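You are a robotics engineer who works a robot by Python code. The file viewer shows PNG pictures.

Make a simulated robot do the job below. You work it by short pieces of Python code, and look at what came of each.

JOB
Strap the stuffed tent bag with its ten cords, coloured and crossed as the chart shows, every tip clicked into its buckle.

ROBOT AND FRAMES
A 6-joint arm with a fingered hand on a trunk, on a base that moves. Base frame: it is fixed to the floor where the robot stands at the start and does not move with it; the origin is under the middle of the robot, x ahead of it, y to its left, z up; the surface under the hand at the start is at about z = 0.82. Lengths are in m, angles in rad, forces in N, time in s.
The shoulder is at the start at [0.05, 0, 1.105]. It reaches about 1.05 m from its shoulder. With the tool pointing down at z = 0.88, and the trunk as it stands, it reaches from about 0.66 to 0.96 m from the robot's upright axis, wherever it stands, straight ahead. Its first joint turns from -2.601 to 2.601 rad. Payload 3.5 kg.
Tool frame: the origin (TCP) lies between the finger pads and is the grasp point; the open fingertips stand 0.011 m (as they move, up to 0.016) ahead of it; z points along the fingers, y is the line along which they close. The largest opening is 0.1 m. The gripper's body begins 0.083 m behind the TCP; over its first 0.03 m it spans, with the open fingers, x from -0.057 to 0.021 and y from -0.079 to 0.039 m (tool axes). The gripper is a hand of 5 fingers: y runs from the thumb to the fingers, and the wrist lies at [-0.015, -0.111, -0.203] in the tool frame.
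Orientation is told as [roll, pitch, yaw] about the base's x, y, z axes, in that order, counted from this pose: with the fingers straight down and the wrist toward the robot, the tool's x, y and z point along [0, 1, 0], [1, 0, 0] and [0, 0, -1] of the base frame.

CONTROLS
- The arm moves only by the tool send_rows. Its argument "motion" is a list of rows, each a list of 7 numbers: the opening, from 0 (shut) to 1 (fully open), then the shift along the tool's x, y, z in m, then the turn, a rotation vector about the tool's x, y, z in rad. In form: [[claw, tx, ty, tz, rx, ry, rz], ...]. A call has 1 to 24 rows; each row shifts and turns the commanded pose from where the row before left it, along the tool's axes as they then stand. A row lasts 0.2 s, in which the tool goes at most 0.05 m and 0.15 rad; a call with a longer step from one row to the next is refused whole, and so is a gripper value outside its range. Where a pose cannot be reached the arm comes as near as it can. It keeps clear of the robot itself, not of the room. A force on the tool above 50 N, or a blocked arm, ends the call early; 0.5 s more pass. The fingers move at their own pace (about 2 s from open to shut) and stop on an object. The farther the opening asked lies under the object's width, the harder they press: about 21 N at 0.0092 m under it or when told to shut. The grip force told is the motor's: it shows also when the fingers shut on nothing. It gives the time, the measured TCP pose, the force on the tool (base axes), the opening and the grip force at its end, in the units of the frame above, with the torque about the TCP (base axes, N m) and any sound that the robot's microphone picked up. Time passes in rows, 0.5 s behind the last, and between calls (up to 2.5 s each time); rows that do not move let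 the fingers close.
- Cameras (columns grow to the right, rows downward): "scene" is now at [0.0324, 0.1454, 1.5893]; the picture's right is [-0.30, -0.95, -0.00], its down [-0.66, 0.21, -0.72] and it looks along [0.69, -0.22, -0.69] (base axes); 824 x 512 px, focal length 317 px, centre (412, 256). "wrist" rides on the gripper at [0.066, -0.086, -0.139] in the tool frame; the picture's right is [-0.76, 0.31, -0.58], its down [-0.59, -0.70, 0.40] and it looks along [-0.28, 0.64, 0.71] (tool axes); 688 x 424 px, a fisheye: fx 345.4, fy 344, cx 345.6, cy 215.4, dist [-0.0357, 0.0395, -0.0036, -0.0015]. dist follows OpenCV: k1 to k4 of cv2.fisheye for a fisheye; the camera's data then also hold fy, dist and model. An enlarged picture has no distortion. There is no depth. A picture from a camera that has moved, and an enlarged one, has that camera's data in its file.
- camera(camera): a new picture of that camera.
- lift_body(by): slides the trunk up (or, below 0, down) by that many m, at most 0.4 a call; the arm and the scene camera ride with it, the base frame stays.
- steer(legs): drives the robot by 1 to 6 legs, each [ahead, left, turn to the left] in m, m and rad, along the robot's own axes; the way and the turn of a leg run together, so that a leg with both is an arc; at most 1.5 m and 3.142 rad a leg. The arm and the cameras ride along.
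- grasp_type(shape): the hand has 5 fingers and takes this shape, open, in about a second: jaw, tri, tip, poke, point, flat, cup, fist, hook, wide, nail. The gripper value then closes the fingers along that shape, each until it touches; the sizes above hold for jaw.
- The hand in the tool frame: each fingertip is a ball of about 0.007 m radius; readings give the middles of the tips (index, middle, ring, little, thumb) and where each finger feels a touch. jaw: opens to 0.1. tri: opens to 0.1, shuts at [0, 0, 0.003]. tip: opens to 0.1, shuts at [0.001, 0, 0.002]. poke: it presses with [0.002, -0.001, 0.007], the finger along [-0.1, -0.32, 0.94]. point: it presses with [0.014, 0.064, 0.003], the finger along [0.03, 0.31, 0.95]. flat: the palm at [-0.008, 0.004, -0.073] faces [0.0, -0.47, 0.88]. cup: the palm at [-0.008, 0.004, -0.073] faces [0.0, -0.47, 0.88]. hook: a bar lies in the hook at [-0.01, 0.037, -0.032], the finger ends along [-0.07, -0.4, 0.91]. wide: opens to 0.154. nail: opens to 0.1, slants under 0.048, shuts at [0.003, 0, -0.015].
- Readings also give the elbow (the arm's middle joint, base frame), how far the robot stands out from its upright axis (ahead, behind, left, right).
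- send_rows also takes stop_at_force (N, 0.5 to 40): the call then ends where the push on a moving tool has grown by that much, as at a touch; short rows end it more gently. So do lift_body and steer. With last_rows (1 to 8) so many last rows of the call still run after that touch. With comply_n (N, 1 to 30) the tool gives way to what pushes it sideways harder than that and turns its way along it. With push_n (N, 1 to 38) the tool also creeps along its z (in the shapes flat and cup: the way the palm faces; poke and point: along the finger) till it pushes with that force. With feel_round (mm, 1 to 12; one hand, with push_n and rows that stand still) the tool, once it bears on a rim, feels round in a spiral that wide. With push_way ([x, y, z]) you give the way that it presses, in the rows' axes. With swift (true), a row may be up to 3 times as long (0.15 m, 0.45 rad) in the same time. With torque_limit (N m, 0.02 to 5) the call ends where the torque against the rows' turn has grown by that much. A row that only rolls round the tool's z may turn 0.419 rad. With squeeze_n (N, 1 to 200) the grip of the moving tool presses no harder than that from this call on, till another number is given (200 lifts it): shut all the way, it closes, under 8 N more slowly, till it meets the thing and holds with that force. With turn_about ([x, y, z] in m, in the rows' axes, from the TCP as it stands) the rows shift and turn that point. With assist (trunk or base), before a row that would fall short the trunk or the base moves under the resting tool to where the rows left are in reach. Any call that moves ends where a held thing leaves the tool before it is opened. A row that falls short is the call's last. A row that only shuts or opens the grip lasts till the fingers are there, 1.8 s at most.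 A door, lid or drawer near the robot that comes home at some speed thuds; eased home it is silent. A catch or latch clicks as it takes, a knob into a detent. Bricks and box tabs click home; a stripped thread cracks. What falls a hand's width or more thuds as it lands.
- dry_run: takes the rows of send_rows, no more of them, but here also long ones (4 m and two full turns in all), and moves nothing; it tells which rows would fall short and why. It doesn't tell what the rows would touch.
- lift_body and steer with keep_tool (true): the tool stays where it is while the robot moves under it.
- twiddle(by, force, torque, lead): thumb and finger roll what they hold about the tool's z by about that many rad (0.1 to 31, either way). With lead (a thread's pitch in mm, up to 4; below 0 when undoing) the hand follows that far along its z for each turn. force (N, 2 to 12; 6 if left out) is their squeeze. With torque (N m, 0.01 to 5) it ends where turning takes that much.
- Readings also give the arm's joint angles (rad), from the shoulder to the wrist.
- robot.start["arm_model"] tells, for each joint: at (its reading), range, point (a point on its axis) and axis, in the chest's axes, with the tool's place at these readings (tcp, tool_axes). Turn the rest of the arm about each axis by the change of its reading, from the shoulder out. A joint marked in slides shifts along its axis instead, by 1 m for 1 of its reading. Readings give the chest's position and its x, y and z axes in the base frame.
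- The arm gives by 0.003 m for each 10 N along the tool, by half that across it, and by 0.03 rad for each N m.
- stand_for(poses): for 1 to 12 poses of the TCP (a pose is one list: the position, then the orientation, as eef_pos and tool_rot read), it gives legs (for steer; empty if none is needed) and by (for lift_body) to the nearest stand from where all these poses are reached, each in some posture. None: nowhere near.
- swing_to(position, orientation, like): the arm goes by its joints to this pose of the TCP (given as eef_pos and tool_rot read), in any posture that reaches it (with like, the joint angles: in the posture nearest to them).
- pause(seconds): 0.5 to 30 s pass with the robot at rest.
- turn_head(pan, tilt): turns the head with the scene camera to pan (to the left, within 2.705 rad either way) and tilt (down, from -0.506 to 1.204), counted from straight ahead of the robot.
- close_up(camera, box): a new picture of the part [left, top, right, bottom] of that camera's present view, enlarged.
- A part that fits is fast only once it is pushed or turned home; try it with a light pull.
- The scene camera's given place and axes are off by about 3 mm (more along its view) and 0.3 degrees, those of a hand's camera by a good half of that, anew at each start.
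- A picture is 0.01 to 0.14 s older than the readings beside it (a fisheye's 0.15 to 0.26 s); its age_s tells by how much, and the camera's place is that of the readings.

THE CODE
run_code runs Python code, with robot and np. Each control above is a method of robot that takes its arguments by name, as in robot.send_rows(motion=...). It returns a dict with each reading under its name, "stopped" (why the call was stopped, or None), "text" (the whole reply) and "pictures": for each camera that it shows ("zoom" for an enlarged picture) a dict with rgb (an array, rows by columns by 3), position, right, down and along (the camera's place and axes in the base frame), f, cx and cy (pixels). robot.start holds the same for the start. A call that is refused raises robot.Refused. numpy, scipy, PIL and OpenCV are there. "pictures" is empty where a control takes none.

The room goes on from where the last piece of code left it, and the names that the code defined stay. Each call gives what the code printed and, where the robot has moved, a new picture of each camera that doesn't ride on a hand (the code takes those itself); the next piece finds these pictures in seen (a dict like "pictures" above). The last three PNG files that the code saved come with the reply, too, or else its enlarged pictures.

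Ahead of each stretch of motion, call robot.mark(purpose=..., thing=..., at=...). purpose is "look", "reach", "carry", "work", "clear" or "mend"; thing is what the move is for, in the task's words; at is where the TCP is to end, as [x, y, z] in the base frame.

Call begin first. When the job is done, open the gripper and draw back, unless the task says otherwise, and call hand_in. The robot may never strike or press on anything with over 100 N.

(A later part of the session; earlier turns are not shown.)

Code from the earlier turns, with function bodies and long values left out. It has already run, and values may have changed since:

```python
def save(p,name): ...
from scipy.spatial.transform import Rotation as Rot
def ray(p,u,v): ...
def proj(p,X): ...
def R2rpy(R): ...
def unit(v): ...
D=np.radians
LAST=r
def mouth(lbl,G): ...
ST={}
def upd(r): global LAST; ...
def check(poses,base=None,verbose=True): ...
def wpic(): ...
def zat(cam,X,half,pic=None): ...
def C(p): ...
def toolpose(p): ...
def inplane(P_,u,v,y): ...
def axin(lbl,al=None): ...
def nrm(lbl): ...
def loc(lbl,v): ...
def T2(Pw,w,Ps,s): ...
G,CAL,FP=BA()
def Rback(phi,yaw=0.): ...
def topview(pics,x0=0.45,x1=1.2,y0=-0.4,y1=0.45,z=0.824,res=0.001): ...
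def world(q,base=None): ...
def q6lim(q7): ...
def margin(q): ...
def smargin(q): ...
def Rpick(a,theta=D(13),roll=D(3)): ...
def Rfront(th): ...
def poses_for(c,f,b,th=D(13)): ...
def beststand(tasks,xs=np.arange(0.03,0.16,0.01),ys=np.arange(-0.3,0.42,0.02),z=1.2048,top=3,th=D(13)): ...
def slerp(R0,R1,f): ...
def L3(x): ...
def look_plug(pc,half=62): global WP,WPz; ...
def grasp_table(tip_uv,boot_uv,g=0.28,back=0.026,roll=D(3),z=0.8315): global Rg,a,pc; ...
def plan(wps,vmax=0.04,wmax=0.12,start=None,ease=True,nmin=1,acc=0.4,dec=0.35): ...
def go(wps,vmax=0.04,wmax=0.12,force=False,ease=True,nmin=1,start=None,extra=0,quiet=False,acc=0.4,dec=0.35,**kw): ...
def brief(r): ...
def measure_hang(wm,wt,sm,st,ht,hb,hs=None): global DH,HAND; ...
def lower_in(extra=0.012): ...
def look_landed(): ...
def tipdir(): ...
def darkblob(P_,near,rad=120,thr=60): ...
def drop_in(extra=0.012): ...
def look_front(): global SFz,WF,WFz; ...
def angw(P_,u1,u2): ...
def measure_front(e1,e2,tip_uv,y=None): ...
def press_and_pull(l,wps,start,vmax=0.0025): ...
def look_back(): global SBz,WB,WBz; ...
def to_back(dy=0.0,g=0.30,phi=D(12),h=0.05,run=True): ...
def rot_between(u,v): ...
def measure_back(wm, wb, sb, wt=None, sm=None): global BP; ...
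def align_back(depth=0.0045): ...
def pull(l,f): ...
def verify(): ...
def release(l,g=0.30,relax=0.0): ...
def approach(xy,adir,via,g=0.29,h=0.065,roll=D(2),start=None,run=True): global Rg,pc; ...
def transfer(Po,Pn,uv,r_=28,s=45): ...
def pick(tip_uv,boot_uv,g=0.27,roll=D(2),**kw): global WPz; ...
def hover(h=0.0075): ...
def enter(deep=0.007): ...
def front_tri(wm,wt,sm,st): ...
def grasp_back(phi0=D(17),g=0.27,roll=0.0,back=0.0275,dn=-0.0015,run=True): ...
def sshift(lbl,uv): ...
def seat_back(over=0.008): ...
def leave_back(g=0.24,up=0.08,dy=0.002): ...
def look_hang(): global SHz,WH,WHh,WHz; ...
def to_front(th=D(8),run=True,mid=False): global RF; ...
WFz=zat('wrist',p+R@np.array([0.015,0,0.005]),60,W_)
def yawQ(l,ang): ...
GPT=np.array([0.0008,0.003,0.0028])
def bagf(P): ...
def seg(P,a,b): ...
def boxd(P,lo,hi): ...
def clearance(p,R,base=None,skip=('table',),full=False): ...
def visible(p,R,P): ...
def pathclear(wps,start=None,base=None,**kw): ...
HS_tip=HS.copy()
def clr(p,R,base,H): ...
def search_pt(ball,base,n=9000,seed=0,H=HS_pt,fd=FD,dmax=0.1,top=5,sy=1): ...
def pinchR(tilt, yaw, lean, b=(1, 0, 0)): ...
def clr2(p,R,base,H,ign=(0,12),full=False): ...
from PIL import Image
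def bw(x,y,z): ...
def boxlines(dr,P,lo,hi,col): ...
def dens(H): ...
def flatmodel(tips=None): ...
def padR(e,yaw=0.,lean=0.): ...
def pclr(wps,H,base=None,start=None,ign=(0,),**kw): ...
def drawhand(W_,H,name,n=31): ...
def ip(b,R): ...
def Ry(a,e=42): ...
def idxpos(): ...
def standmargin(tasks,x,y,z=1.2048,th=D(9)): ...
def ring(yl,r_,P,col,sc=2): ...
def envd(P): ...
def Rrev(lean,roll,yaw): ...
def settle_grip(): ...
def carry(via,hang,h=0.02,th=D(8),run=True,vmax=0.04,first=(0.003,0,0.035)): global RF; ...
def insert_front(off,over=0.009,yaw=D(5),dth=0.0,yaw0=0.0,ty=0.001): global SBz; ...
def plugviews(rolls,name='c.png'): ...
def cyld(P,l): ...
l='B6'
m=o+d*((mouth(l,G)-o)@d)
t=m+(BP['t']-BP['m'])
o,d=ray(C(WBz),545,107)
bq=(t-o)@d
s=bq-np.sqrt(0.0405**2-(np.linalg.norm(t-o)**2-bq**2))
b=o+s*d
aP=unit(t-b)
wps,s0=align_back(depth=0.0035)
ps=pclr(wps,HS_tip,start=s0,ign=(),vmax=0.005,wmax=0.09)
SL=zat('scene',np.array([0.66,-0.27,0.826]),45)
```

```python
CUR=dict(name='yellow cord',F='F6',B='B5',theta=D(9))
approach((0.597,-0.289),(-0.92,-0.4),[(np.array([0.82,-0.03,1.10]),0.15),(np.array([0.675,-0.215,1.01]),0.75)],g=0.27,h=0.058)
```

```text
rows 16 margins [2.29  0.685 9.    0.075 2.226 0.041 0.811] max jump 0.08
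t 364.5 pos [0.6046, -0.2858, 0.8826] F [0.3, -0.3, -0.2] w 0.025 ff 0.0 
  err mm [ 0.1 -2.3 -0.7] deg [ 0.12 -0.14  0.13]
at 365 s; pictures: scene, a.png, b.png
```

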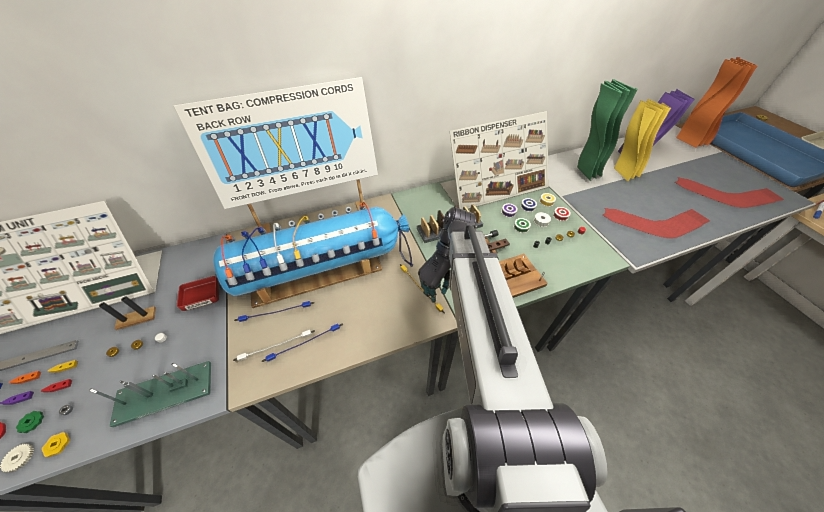

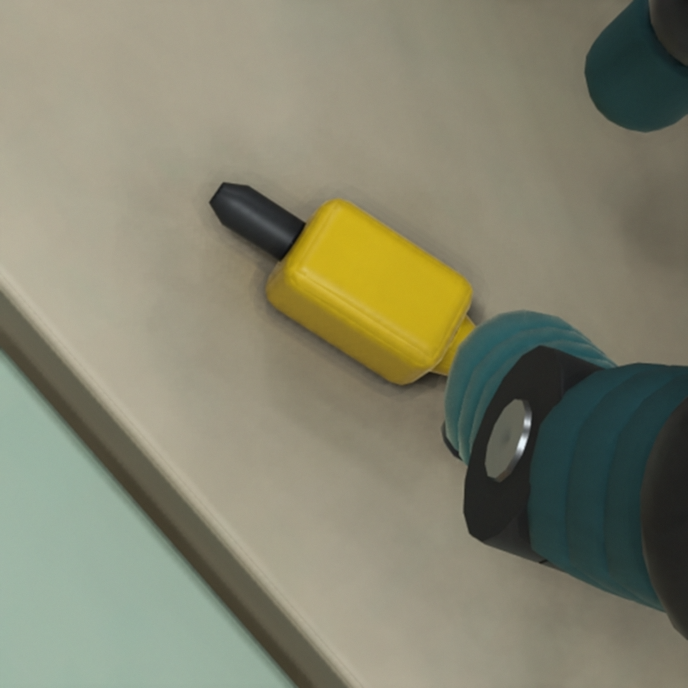

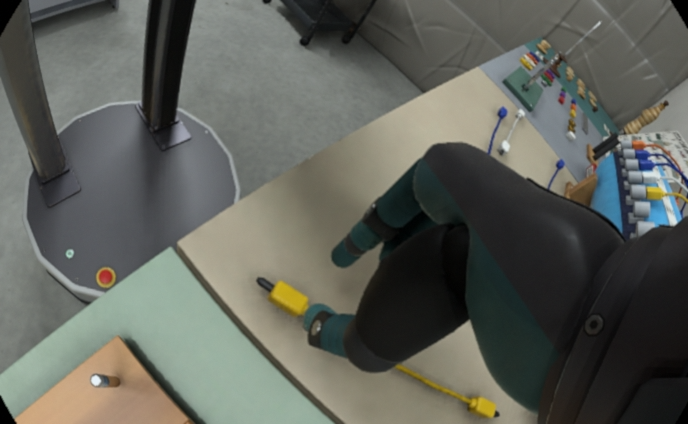

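```python
pick((215,193),(470,355),g=0.27);ok=settle_grip()
if ok:
    carry([((0.615,-0.275,0.98),0.03),((0.68,-0.19,1.165),0.3),((0.79,0.02,1.21),0.85),((0.845,0.086,1.185),1.0)],(0.096,0.002,-0.133),h=0.018,th=D(8))
```

```text
picks (215, 193) (470, 355) [ 0.6038 -0.284   0.8832] [ 0.6038 -0.284   0.8832]
plug [ 0.5947 -0.2856  0.826 ] [-0.94   -0.3412  0.    ] len 0.04
t 365.9 pos [0.5993, -0.2881, 0.8304] F [-0.2, 0.8, -0.2] w 0.0248 ff 0.0 
  err mm [ 0.5 -0.9 -1.1] deg [-0.02 -0.13  0.  ]
t 367.0 pos [0.5994, -0.2883, 0.8306] F [1.0, -2.3, 4.9] w 0.0238 ff 0.1 mean force: [0.36, -0.96, 3.28] | touch: [-, -, -, -, [-0.0054, -0.0188, 0.0125]]
[[0.0009, 0.0154, 0.0033], [-0.0081, -0.0118, -0.0319], [-0.0227, -0.0179, -0.041], [-0.0329, -0.0159, -0.0486], [0.0, -0.0183, 0.0028]]
t 367.9 pos [0.5988, -0.2882, 0.8304] F [0.5, -0.4, 2.8] w 0.0179 ff 0.8 mean force: [0.92, -2.13, 5.66] | touch: [[0.0019, 0.009, 0.0031], -, -, -, [-0.0051, -0.0122, 0.0103]]
t 368.8 pos [0.5996, -0.2888, 0.8306] F [-1.1, -0.1, 2.5] w 0.0096 ff 17.7 mean force: [0.25, -0.19, 2.45] | touch: [[0.002, 0.0089, 0.003], -, -, -, [0.0003, -0.0063, 0.0027]]
contacts [array([ 0.5943, -0.2814,  0.8276]), array([ 0.6011, -0.295 ,  0.8282])] gap 0.0152
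clearance [((0.0435, 'table', 5), 0), ((0.0738, 'table', 5), 1), ((0.0783, 'arches', 0), 22)]
rows 23 margins [ 2.245  0.487  9.     0.059  2.201 -0.155  0.823] max jump 0.13
not run
at 369 s; pictures: scene, 808_zoom.png
```

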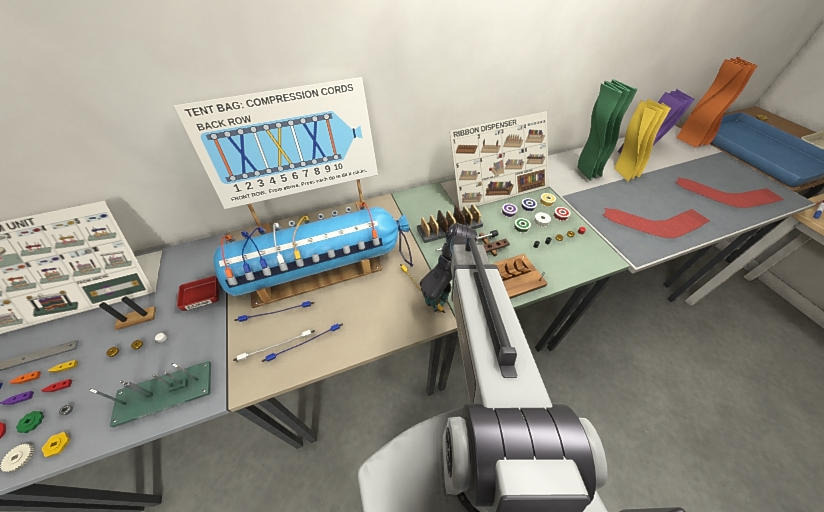

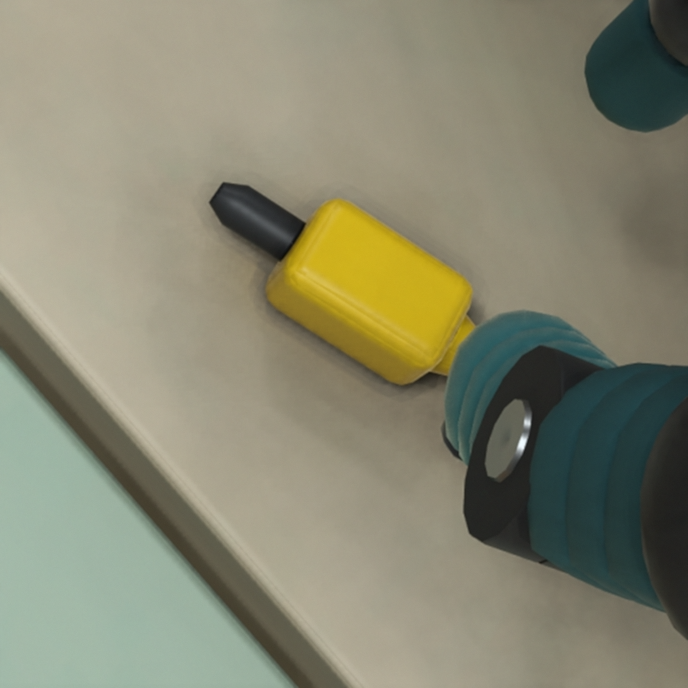

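```python
def trycarry(via,hang,h=0.018,th=D(8),first=(0.003,0,0.035)):
    RF=Rfront(th);p0,R0,_=ST['cmd'];hp=mouth(CUR['B'],G)-np.array(hang)+[0,0,h]
    wps=[(p0+np.array(first),R0,0)]+[(np.array(v),slerp(R0,RF,f),0) for v,f in via]+[(hp,RF,0)]
    ps=plan(wps,vmax=0.04,start=ST['cmd'],dec=0.2)[0];check(ps)
    out=[]
    for p,R,g in ps[:-4]:
        hx=-R[:,0].copy();hx[2]=0;f=p+0.088*unit(hx)+[0,0,-0.135-0.04*max(0,1+R[2,0]/0.73)]
        if f[2]>0.83: out.append(min((round(float(v[0]),3),k) for k,v in envd(f[None]).items() if k!='table'))
    print('free tip clearance',min(out))
ARCHMIN=0.04
for via in [[((0.625,-0.265,0.97),0.15),((0.69,-0.18,1.13),0.52),((0.775,-0.03,1.205),0.88),((0.845,0.086,1.19),1.0)],
            [((0.625,-0.26,0.97),0.15),((0.68,-0.12,1.12),0.5),((0.76,0.02,1.205),0.85),((0.845,0.088,1.19),1.0)],
            [((0.62,-0.25,0.97),0.18),((0.675,-0.07,1.12),0.55),((0.755,0.06,1.2),0.88),((0.843,0.09,1.19),1.0)]]:
    trycarry(via,(0.096,0.002,-0.133))
```

```text
rows 22 margins [2.245 0.509 9.    0.031 2.169 0.154 0.823] max jump 0.1
free tip clearance (0.011, 'arch10')
rows 21 margins [2.245 0.503 9.    0.017 2.208 0.152 0.824] max jump 0.11
free tip clearance (0.017, 'buckles')
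rows 22 margins [ 2.243  0.516  9.    -0.001  2.219  0.182  0.823] max jump 0.11
free tip clearance (0.017, 'buckles')
at 369 s; pictures: none, as the robot has not moved
```

```python
carry([((0.625,-0.26,0.97),0.15),((0.68,-0.12,1.12),0.5),((0.76,0.02,1.205),0.85),((0.845,0.088,1.19),1.0)],(0.096,0.002,-0.133),h=0.018,th=D(8))
```

```text
clearance [((0.0442, 'table', 5), 0), ((0.0763, 'table', 5), 1), ((0.0776, 'arches', 0), 20)]
rows 21 margins [2.245 0.503 9.    0.017 2.208 0.152 0.824] max jump 0.11
t 373.8 pos [0.8509, 0.0906, 1.121] F [-0.8, -0.3, -0.8] w 0.0079 ff 9.2 touch: [[0.001, 0.0069, 0.0039], -, -, -, [0.0005, -0.0073, 0.0027]]
  err mm [ 0.5 -0.1 -0.9] deg [ 0.18 -0.09 -0.01]
[[0.0006, 0.0069, 0.0032], None, None, None, [0.0008, -0.0068, 0.0029]]
still? 0 after 1
mouth px [[282.9786 289.5122]] [[468.1448 298.5326]]
at 375 s; pictures: scene, a.png, b.png, c.png
```

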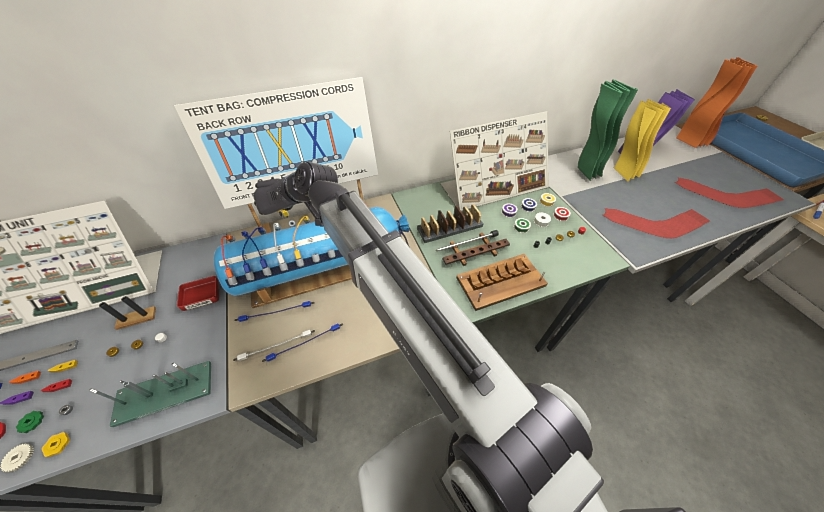

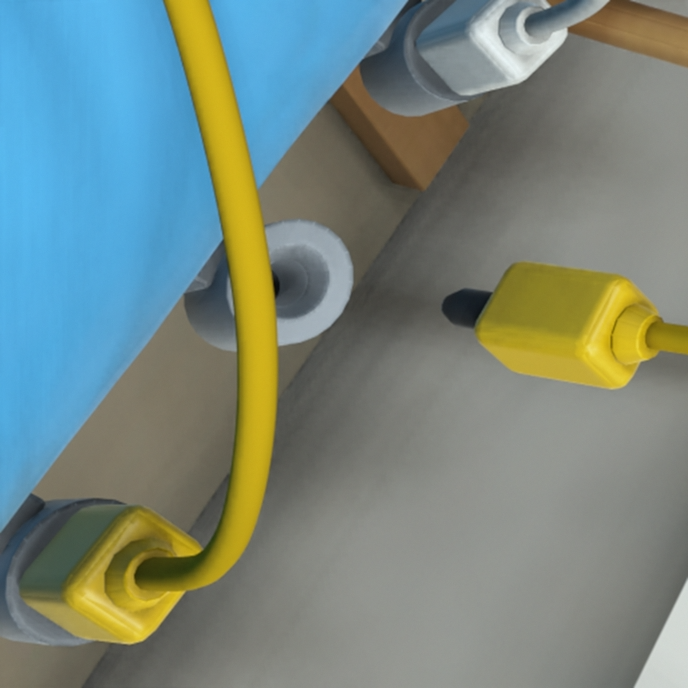

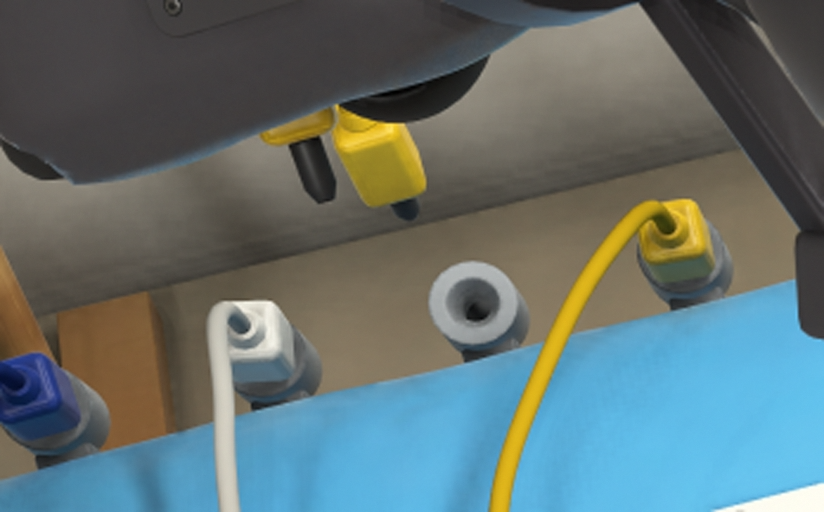

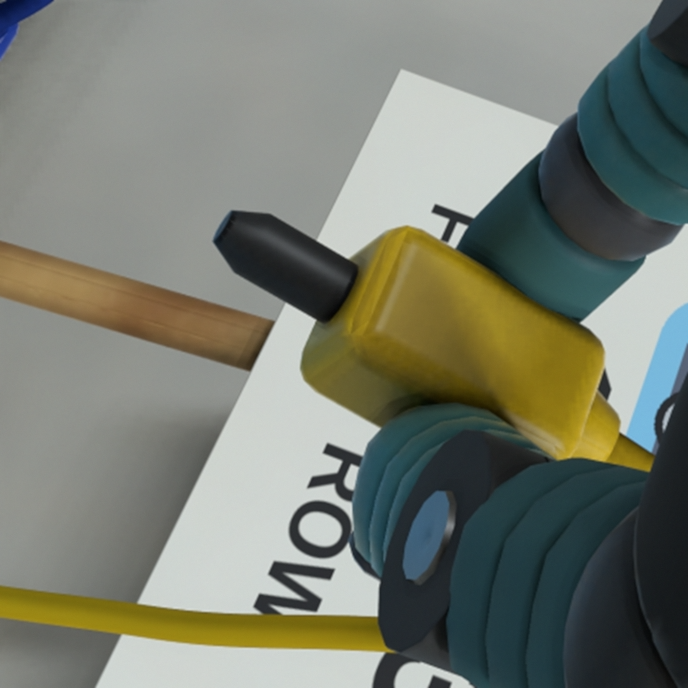

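```python
measure_hang((290,282),(449,307),(473,303),(408,214),(223,225),(337,291),(324,198))
def hang_by_length(wm,wt,Ls=(0.160,0.163,0.166)):
    p,R=toolpose(WHz);o,d=ray(C(WHz),*wm);m=o+d*((mouth(CUR['B'],G)-o)@d);o,d=ray(C(WHz),*wt)
    for L in Ls:
        bq=(p-o)@d;s=bq+np.sqrt(L**2-(np.linalg.norm(p-o)**2-bq**2));t=o+s*d
        print(L,'move',(m-t).round(4),'hang',(t-p).round(4),'scene px rel',(proj(C(SHz),t)-proj(C(SHz),m))[0].round(1))
hang_by_length((290,282),(449,307));print('seen rel',408-473,214-303)
```

```text
mouth-model [-0.0107 -0.0027  0.0085] err 0.0005 0.0004 move [-0.0109 -0.0077 -0.0188] hang [ 0.1067  0.0085 -0.1333]
held y 5.000000000000013e-05 [0.0266 0.     0.0071] [0.9881 0.     0.1537] 0.01143638275213667
held tri [ 0.0279 -0.0021  0.0031] 0.00029827350733599764
0.16 move [-0.0028 -0.0044 -0.0256] hang [ 0.0983  0.0065 -0.1261] scene px rel [-55.7 -88.9]
0.163 move [-0.0053 -0.0055 -0.0238] hang [ 0.1008  0.0076 -0.1279] scene px rel [-58.8 -89.3]
0.166 move [-0.0078 -0.0065 -0.022 ] hang [ 0.1033  0.0086 -0.1297] scene px rel [-61.8 -89.8]
seen rel -65 -89
at 375 s; pictures: none, as the robot has not moved
```

```python
DH=np.array([-0.0092,-0.007,-0.0205]);hover(h=0.0075)
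```

```text
t 377.2 pos [0.8408, 0.0837, 1.1086] F [0.1, 1.2, 0.2] w 0.0079 ff 9.9 touch: [[0.0007, 0.007, 0.0024], -, -, -, [0.0017, -0.0069, 0.0028]]
  err mm [ 0.4 -1.2 -1.4] deg [ 0.06 -0.09 -0.01]
still? 0 after 1
mouth px [[274.3974 288.6479]] [[468.1448 298.5326]]
at 378 s; pictures: scene, a.png, b.png, c.png
```

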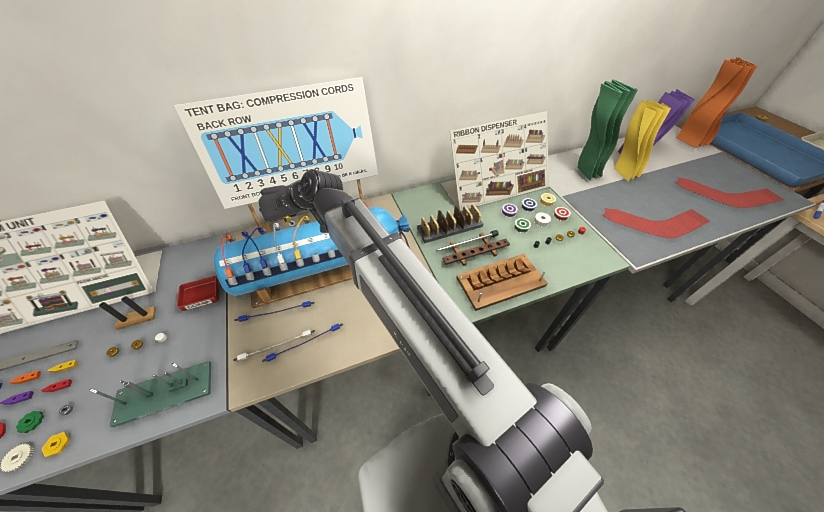

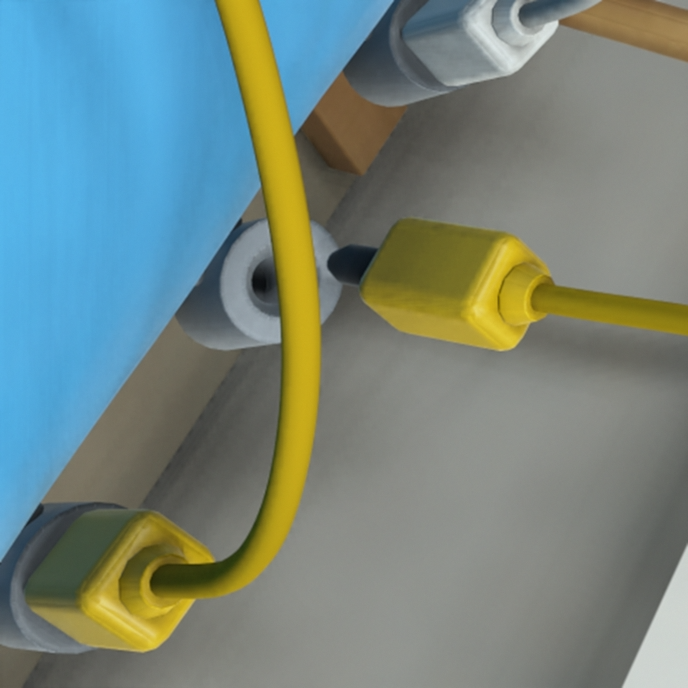

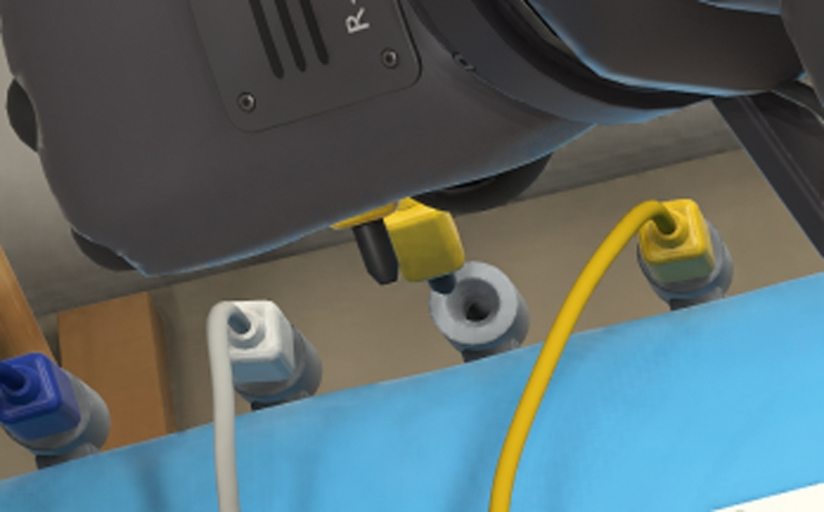

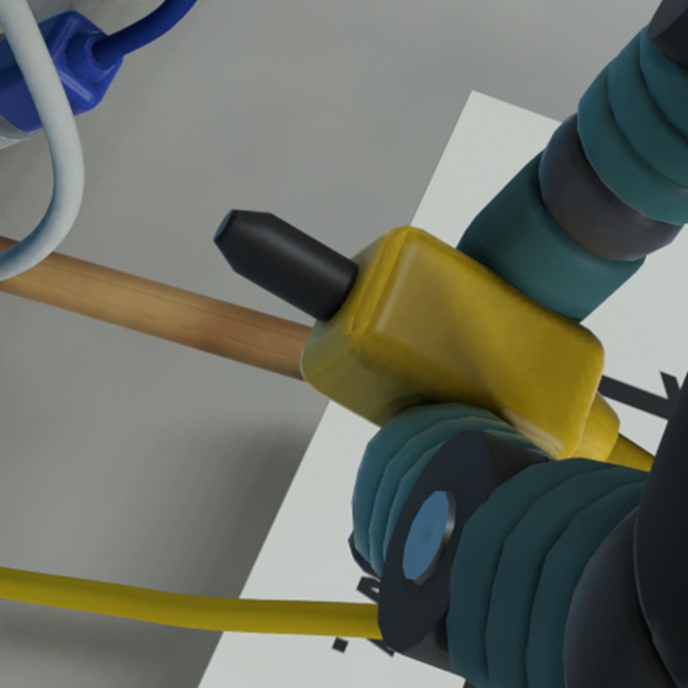

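```python
measure_hang((281,281),(334,264),(473,303),(445,288),(223,225),(337,291),(386,279))
hang_by_length((281,281),(334,264),(0.164,0.167,0.170,0.173));print('seen rel',445-473,288-303)
```

```text
mouth-model [-0.0097 -0.0025  0.0072] err 0.0002 0.0002 move [ 0.0013 -0.0041 -0.007 ] hang [ 0.1043  0.0112 -0.1311]
held y 0.0002000000000000001 [0.0265 0.0002 0.0074] [0.9881 0.     0.1537] 0.011456470451537044
held tri [ 0.0278 -0.0023  0.0029] 0.00010109311791650203
0.164 move [ 0.0041 -0.003  -0.0092] hang [ 0.1013  0.0115 -0.1285] scene px rel [-25.2 -15. ]
0.167 move [ 0.0016 -0.0041 -0.0074] hang [ 0.1038  0.0126 -0.1302] scene px rel [-28.5 -15.6]
0.17 move [-0.0009 -0.0052 -0.0057] hang [ 0.1062  0.0136 -0.132 ] scene px rel [-31.7 -16.1]
0.173 move [-0.0033 -0.0063 -0.0039] hang [ 0.1087  0.0147 -0.1338] scene px rel [-34.9 -16.7]
seen rel -28 -15
at 378 s; pictures: none, as the robot has not moved
```

```python
enter(deep=0.008);look_landed()
```

```text
t 380.3 pos [0.8463, 0.0799, 1.0934] F [0.0, 0.7, -0.8] w 0.0131 ff 10.1 touch: [[0.0014, 0.008, 0.0029], -, -, -, [0.0004, -0.0048, 0.0016]]
  err mm [-0.2 -1.9 -0.6] deg [ 0.06 -0.09 -0.01]
at 380 s; pictures: scene, a.png, b.png
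```

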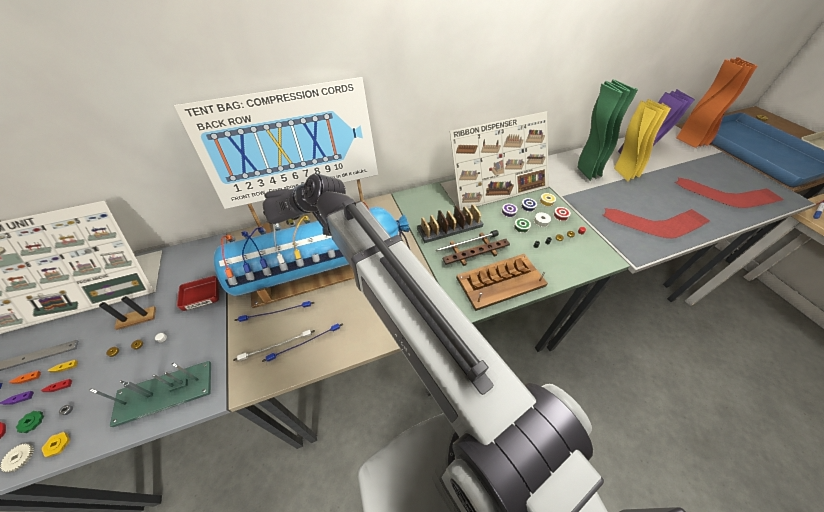

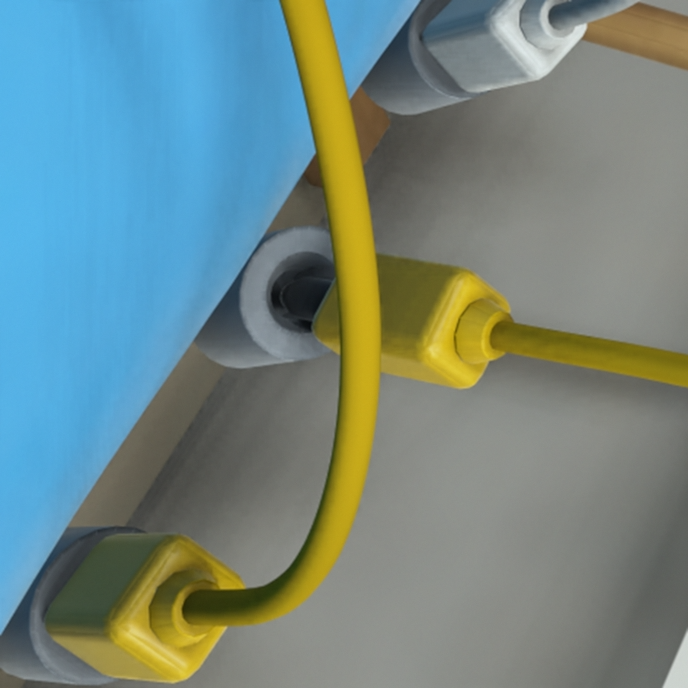

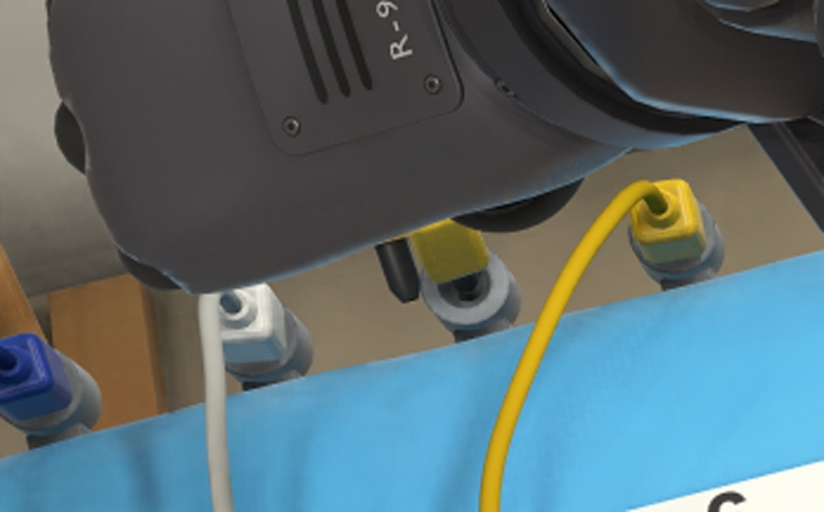

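```python
oldh=WHh;look_hang();ht=transfer(oldh,WHh,(223,225));hb=transfer(oldh,WHh,(337,291));print(ht,hb)
Image.fromarray(SHz['rgb']).crop((330,230,530,360)).resize((800,520),Image.LANCZOS).save('b.png')
```

```text
still? 0 after 0
mouth px [[262.2958 289.3678]] [[468.1448 298.5326]]
(237, 202) (349, 268)
at 380 s; pictures: a.png, c.png, b.png
```

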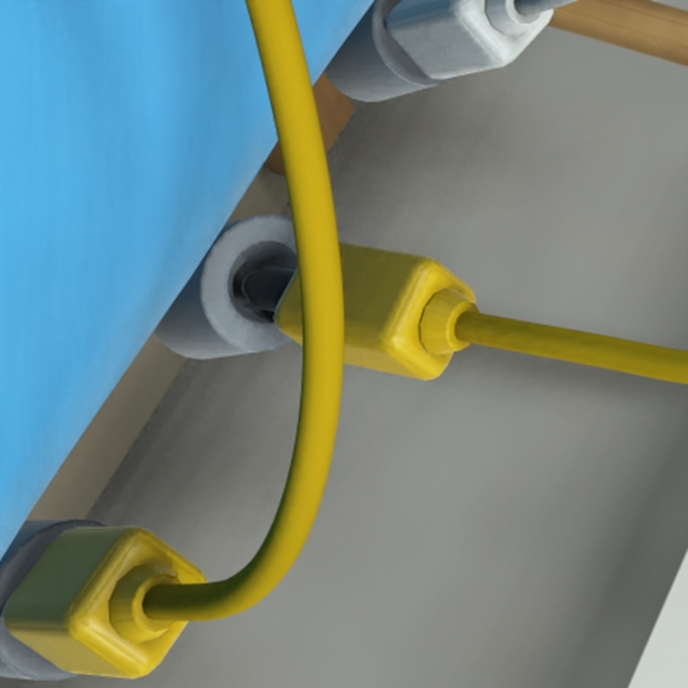

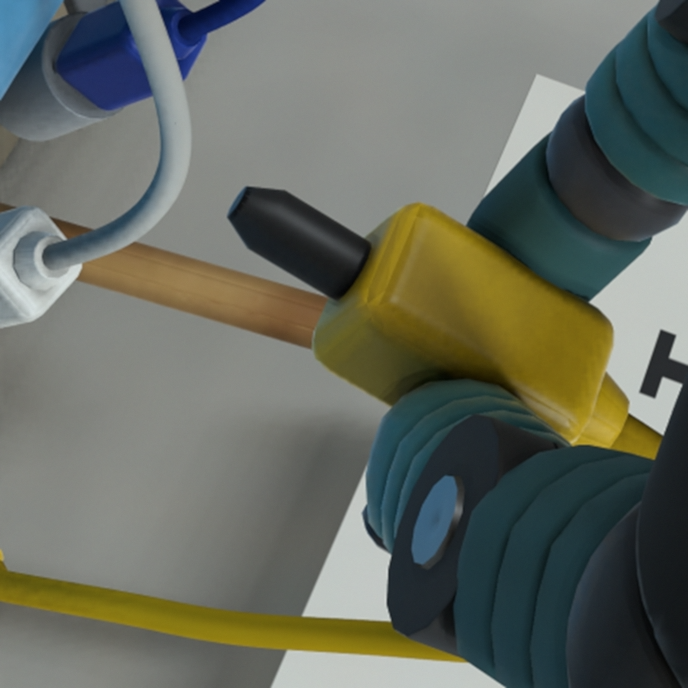

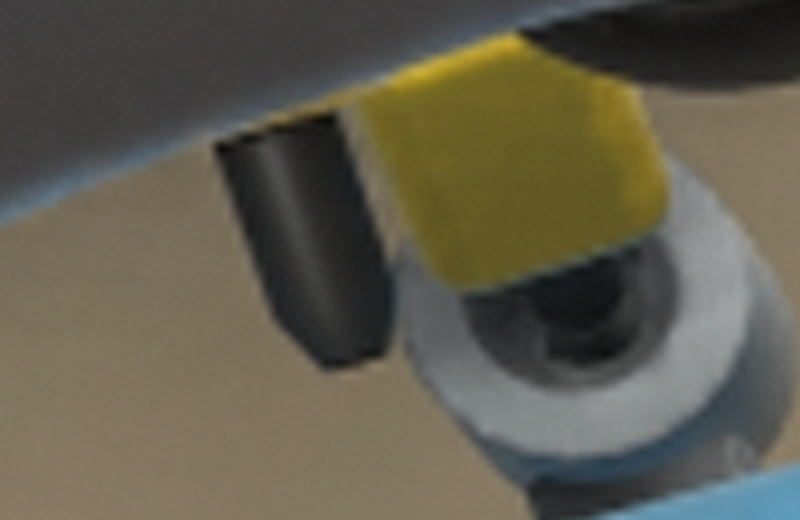

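```python
p,R=toolpose(WHz);X,e=T2(WHh,(237,202),SHz,(418,319));print(R.T@(X-p),e)
X2,e=T2(WHh,(237,202),SHz,(413,314.5));print(R.T@(X2-p),e)
tipH=R.T@(0.5*(X+X2)-p);HAND=dict(tip=tipH+[0,0,0.002],a=np.array([1,0,0.05]))
to_front(th=D(7),mid=True)
```

```text
[0.0276 0.0006 0.0035] [0.00017748568662304655, 0.00017748568662314553]
[0.0268 0.0015 0.0053] [0.00016317913114881837, 0.00016317913114898266]
rows 12 margins [2.259 0.781 9.    0.05  2.046 1.024 0.898] max jump 0.03
t 383.1 pos [0.8097, 0.0359, 1.0004] F [0.1, -0.6, -0.8] w 0.013 ff 9.3 touch: [[0.0006, 0.0091, 0.0029], -, -, -, [0.0, -0.0048, 0.0017]]
  err mm [-0.8 -0.8 -1.6] deg [-0.07  0.27 -0.01]
model mouth px [[289.5023 317.8592]] [[562.3475 430.4227]] tip px [[345.9887 343.8125]] [[558.873  415.2431]]
at 383 s; pictures: scene, a.png, b.png
```

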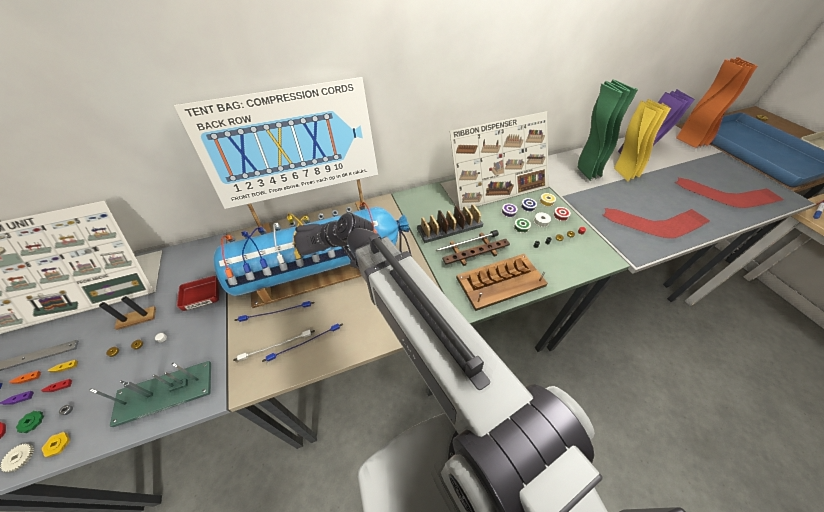

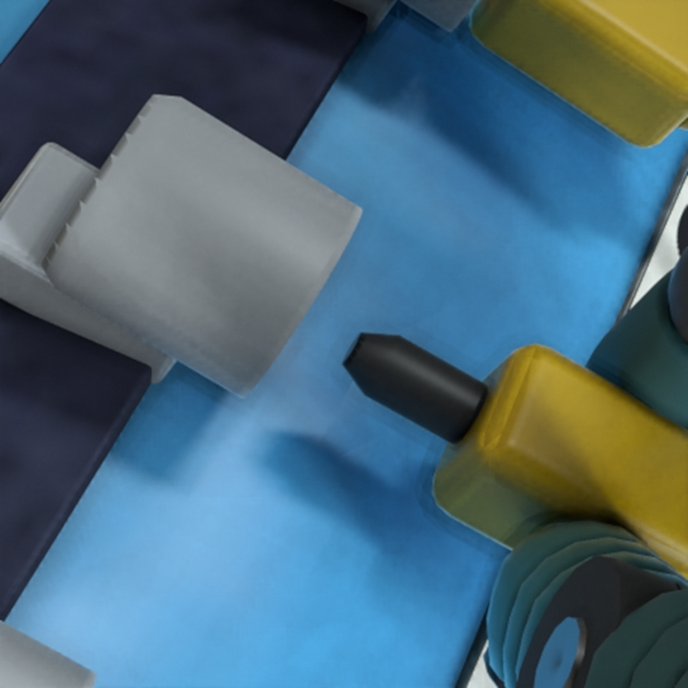

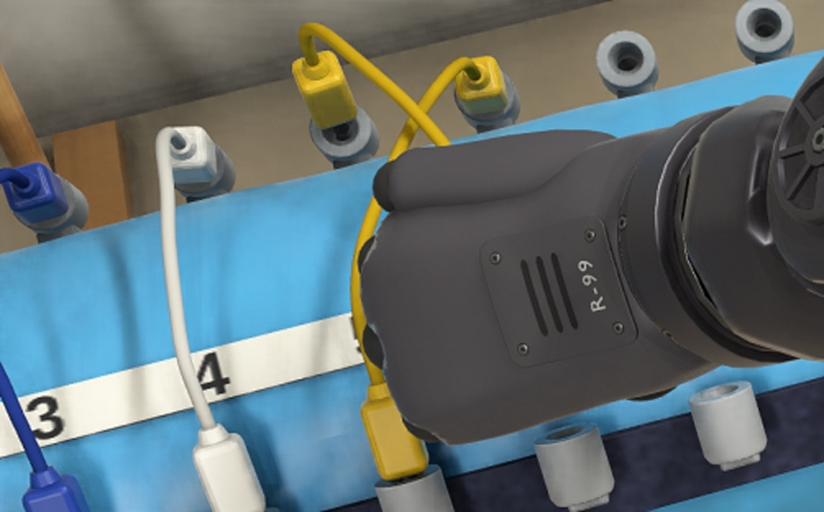

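```python
def pinpose(tip,base,yt,yc):
    t_=inplane(WFz,*tip,yt);b_=inplane(WFz,*base,yt+(yc-yt)*0.44);a_=unit(t_-b_);print('pin pitch',np.degrees(np.arcsin(a_[2])).round(1),'yaw',np.degrees(np.arcsin(a_[1])).round(1),np.linalg.norm(t_-b_).round(4),'line at grip',t_-a_*(t_[0]-0.001)/a_[0]);return np.arcsin(a_[2]),np.arcsin(a_[1])
off=measure_front((362,209),(243,398),(353,349),y=0.0015);pt_,yw_=pinpose((353,349),(470,412),0.0015,0.002)
if abs(off[1])<0.004 and abs(off[2])<0.005:
    ok=insert_front(off,dth=np.clip(0.6*(pt_-D(7)),-D(3),D(3)),yaw0=-yw_,yaw=D(5),ty=0.002)
```

```text
in hand [0.0264 0.0015 0.0072] depth diff mm -2.4 tip-mouth mm [-5.7771 -0.6597 -1.2247]
pin pitch 10.6 yaw -1.1 0.0115 line at grip [0.001  0.002  0.0025]
t 385.8 pos [0.7969, 0.0331, 0.9835] F [8.5, 1.3, 10.9] w 0.0089 ff 21.0 touch: [[0.0008, 0.0114, 0.0033], -, -, -, [-0.0027, -0.0022, 0.0013]] | heard: snap
  err mm [ 3.2 -2.2  4.7] deg [ 0.34 -0.24 -0.36]
  force (axis,y,n) [-13.8   0.7  -0.8]
t 387.0 pos [0.7987, 0.0328, 0.9861] F [-1.6, -1.4, -1.7] w 0.0036 ff 21.0 mean force: [-2.21, -2.36, -2.36] | touch: [[0.0015, 0.009, 0.0021], -, -, -, [0.0006, -0.0044, 0.0021]]
  err mm [-0.8 -2.9 -1. ] deg [-0.12 -0.01 -0.06]
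  pull [ 3.3 -2.2  0.6]
back mouth px [[470.8279 305.4998]]
at 387 s; pictures: scene, a.png, b.png
```

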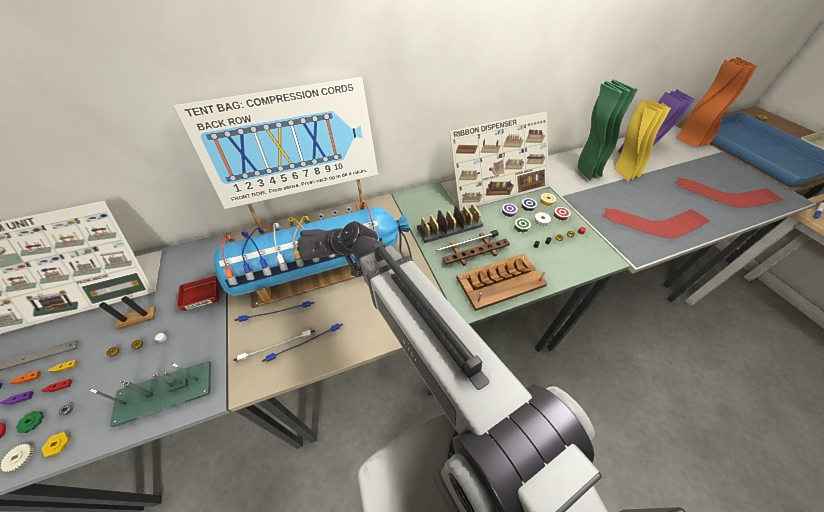

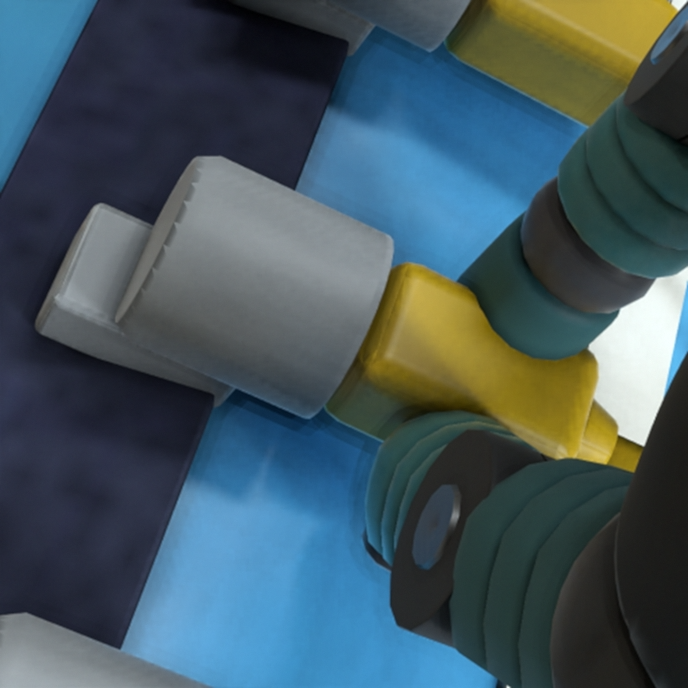

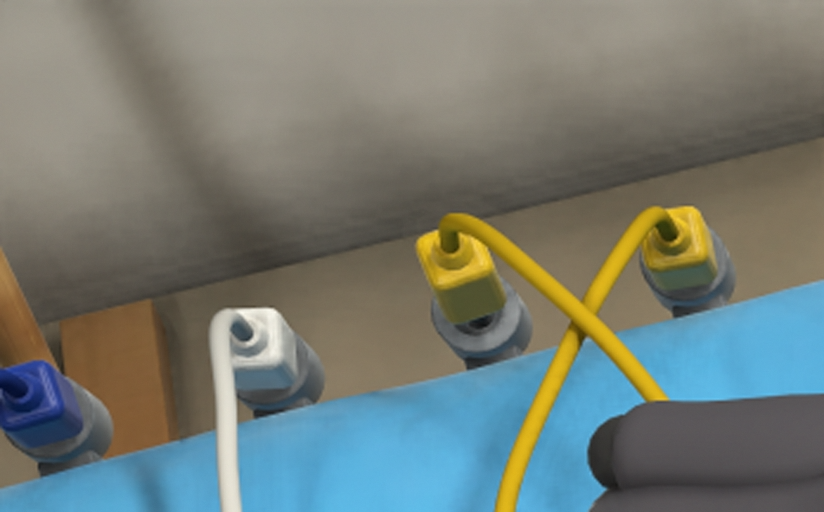

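```python
release('F6',g=0.26,relax=0.002);to_back(dy=-0.001,g=0.26,phi=D(16),h=0.055)
```

```text
t 388.9 pos [0.7985, 0.0332, 0.9858] F [0.5, 0.1, -0.4] w 0.0255 ff 0.0 
  err mm [ 0.2 -2.4  0.4] deg [-0.01 -0.07 -0.12]
rows 10 margins [2.303 0.75  9.    0.034 1.996 0.289 0.964] max jump 0.12
t 391.5 pos [0.9257, 0.089, 1.0474] F [-0.7, 0.1, -0.5] w 0.0255 ff 0.1 
  err mm [ 1.5 -1.7 -0.4] deg [ 0.01 -0.16 -0.01]
mouth px [[344.2261 370.9329]] [[455.6188 253.8896]]
at 391 s; pictures: scene, a.png, b.png
```

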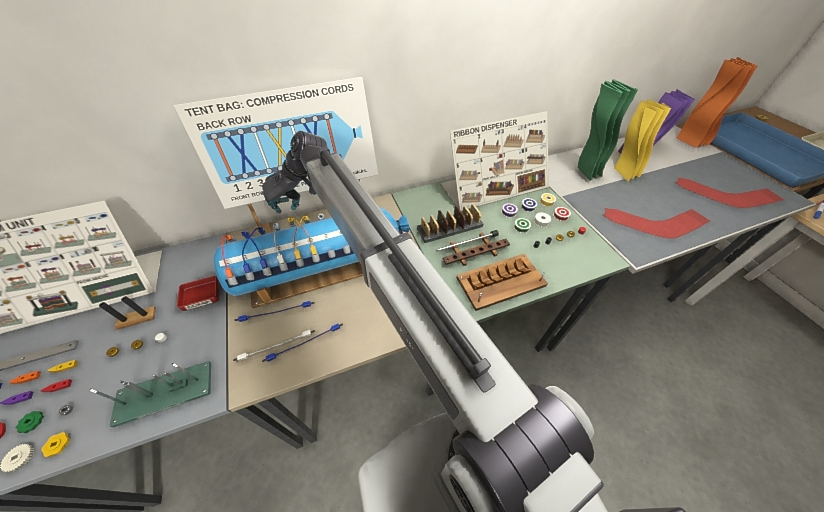

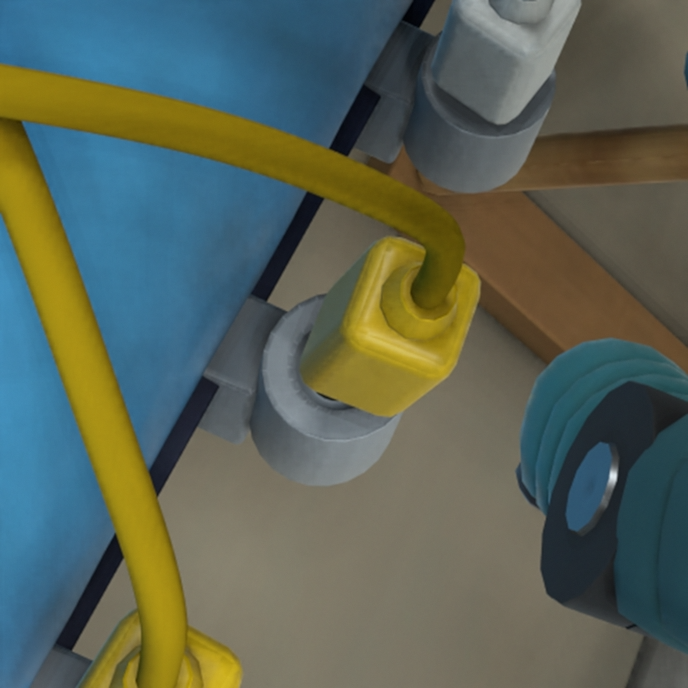

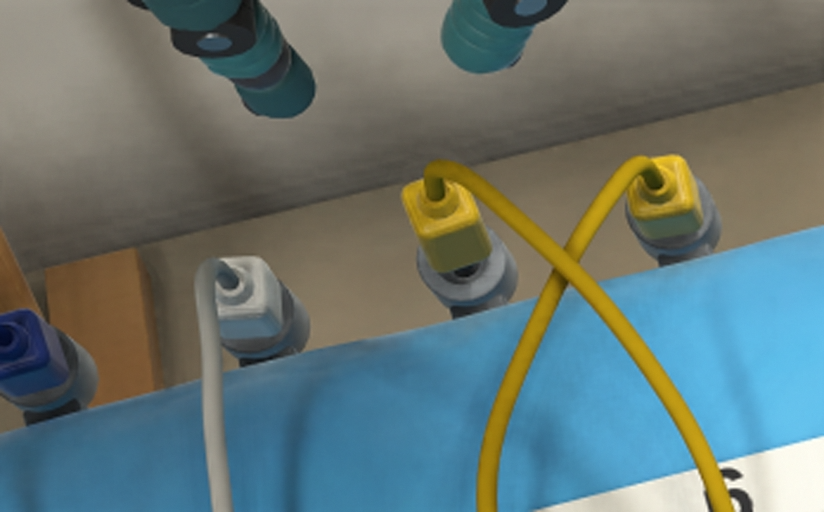

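```python
def grasp_back(phi0=D(17),g=0.27,roll=0.0,back=0.0275,dn=-0.0015,run=True):
    l=CUR['B'];Q=rot_between(axin(l),BP['a']);Rf=Rot.from_rotvec(axin(l)*roll).as_matrix()@Rback(phi0);Rg=Q@Rf
    gp=BP['t']-back*BP['a']+dn*(Q@nrm(l));tg=gp-Rg@np.array([GPT[0],0.0015,GPT[2]])
    wps=[(tg-0.026*Rg[:,2],slerp(ST['cmd'][1],Rg,0.8),g),(tg,Rg,g)];s0=(BP['p'],ST['cmd'][1],ST['g'])
    if check(plan(wps,vmax=0.016,start=s0)[0])<0 or not run: print('not run');return
    robot.mark(purpose='reach',thing=CUR['name']+' back tip',at=L3(tg))
    go(wps,vmax=0.016,wmax=0.1,start=s0,quiet=True,dec=0.3)
    W_=wpic();save(zat('wrist',gp,55,W_),'c.png')
    r=upd(robot.send_rows(motion=[[0.0]+[0]*6]*3));ST['g']=0;ST['cmd']=(tg,Rg,0);brief(r);settle_grip()
    BP.update(Rf=Rf,back=back);look_back()
print(LAST['fingertips'][0],LAST['fingertips'][4])
measure_back((336,366),(429,295),(435,195),sm=(461,263))
grasp_back(phi0=D(21),g=0.26,roll=D(0),dn=-0.0005)
```

```text
[0.0002, 0.0198, 0.0039] [-0.0006, -0.021, 0.0028]
mouth-model [-0.001   0.     -0.0006] len 0.0389 err 0.0001 pitch 65.5 lat 2.8 tip [ 3.5  0.  -0. ] [ 4.5533  0.0532 -0.1991]
rows 6 margins [2.316 0.789 9.    0.032 2.184 0.249 1.422] max jump 0.02
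t 393.1 pos [0.9382, 0.0885, 0.9949] F [0.2, -0.1, 0.8] w 0.0255 ff 0.1 
  err mm [ 1.8 -0.7  0.3] deg [ 0.08  0.26 -0.09]
t 395.7 pos [0.9366, 0.0882, 0.9942] F [0.0, -2.0, 0.4] w 0.011 ff 21.1 mean force: [-0.01, -0.36, -0.08] | touch: [[0.0011, 0.011, 0.0014], -, -, -, [0.0011, -0.0027, 0.0026]]
contacts [array([0.9348, 0.0991, 0.9931]), array([0.9362, 0.0856, 0.9913])] gap 0.0137
mouth px [[310.7774 414.4021]] [[455.5599 254.6506]]
at 396 s; pictures: scene, c.png, a.png, b.png
```

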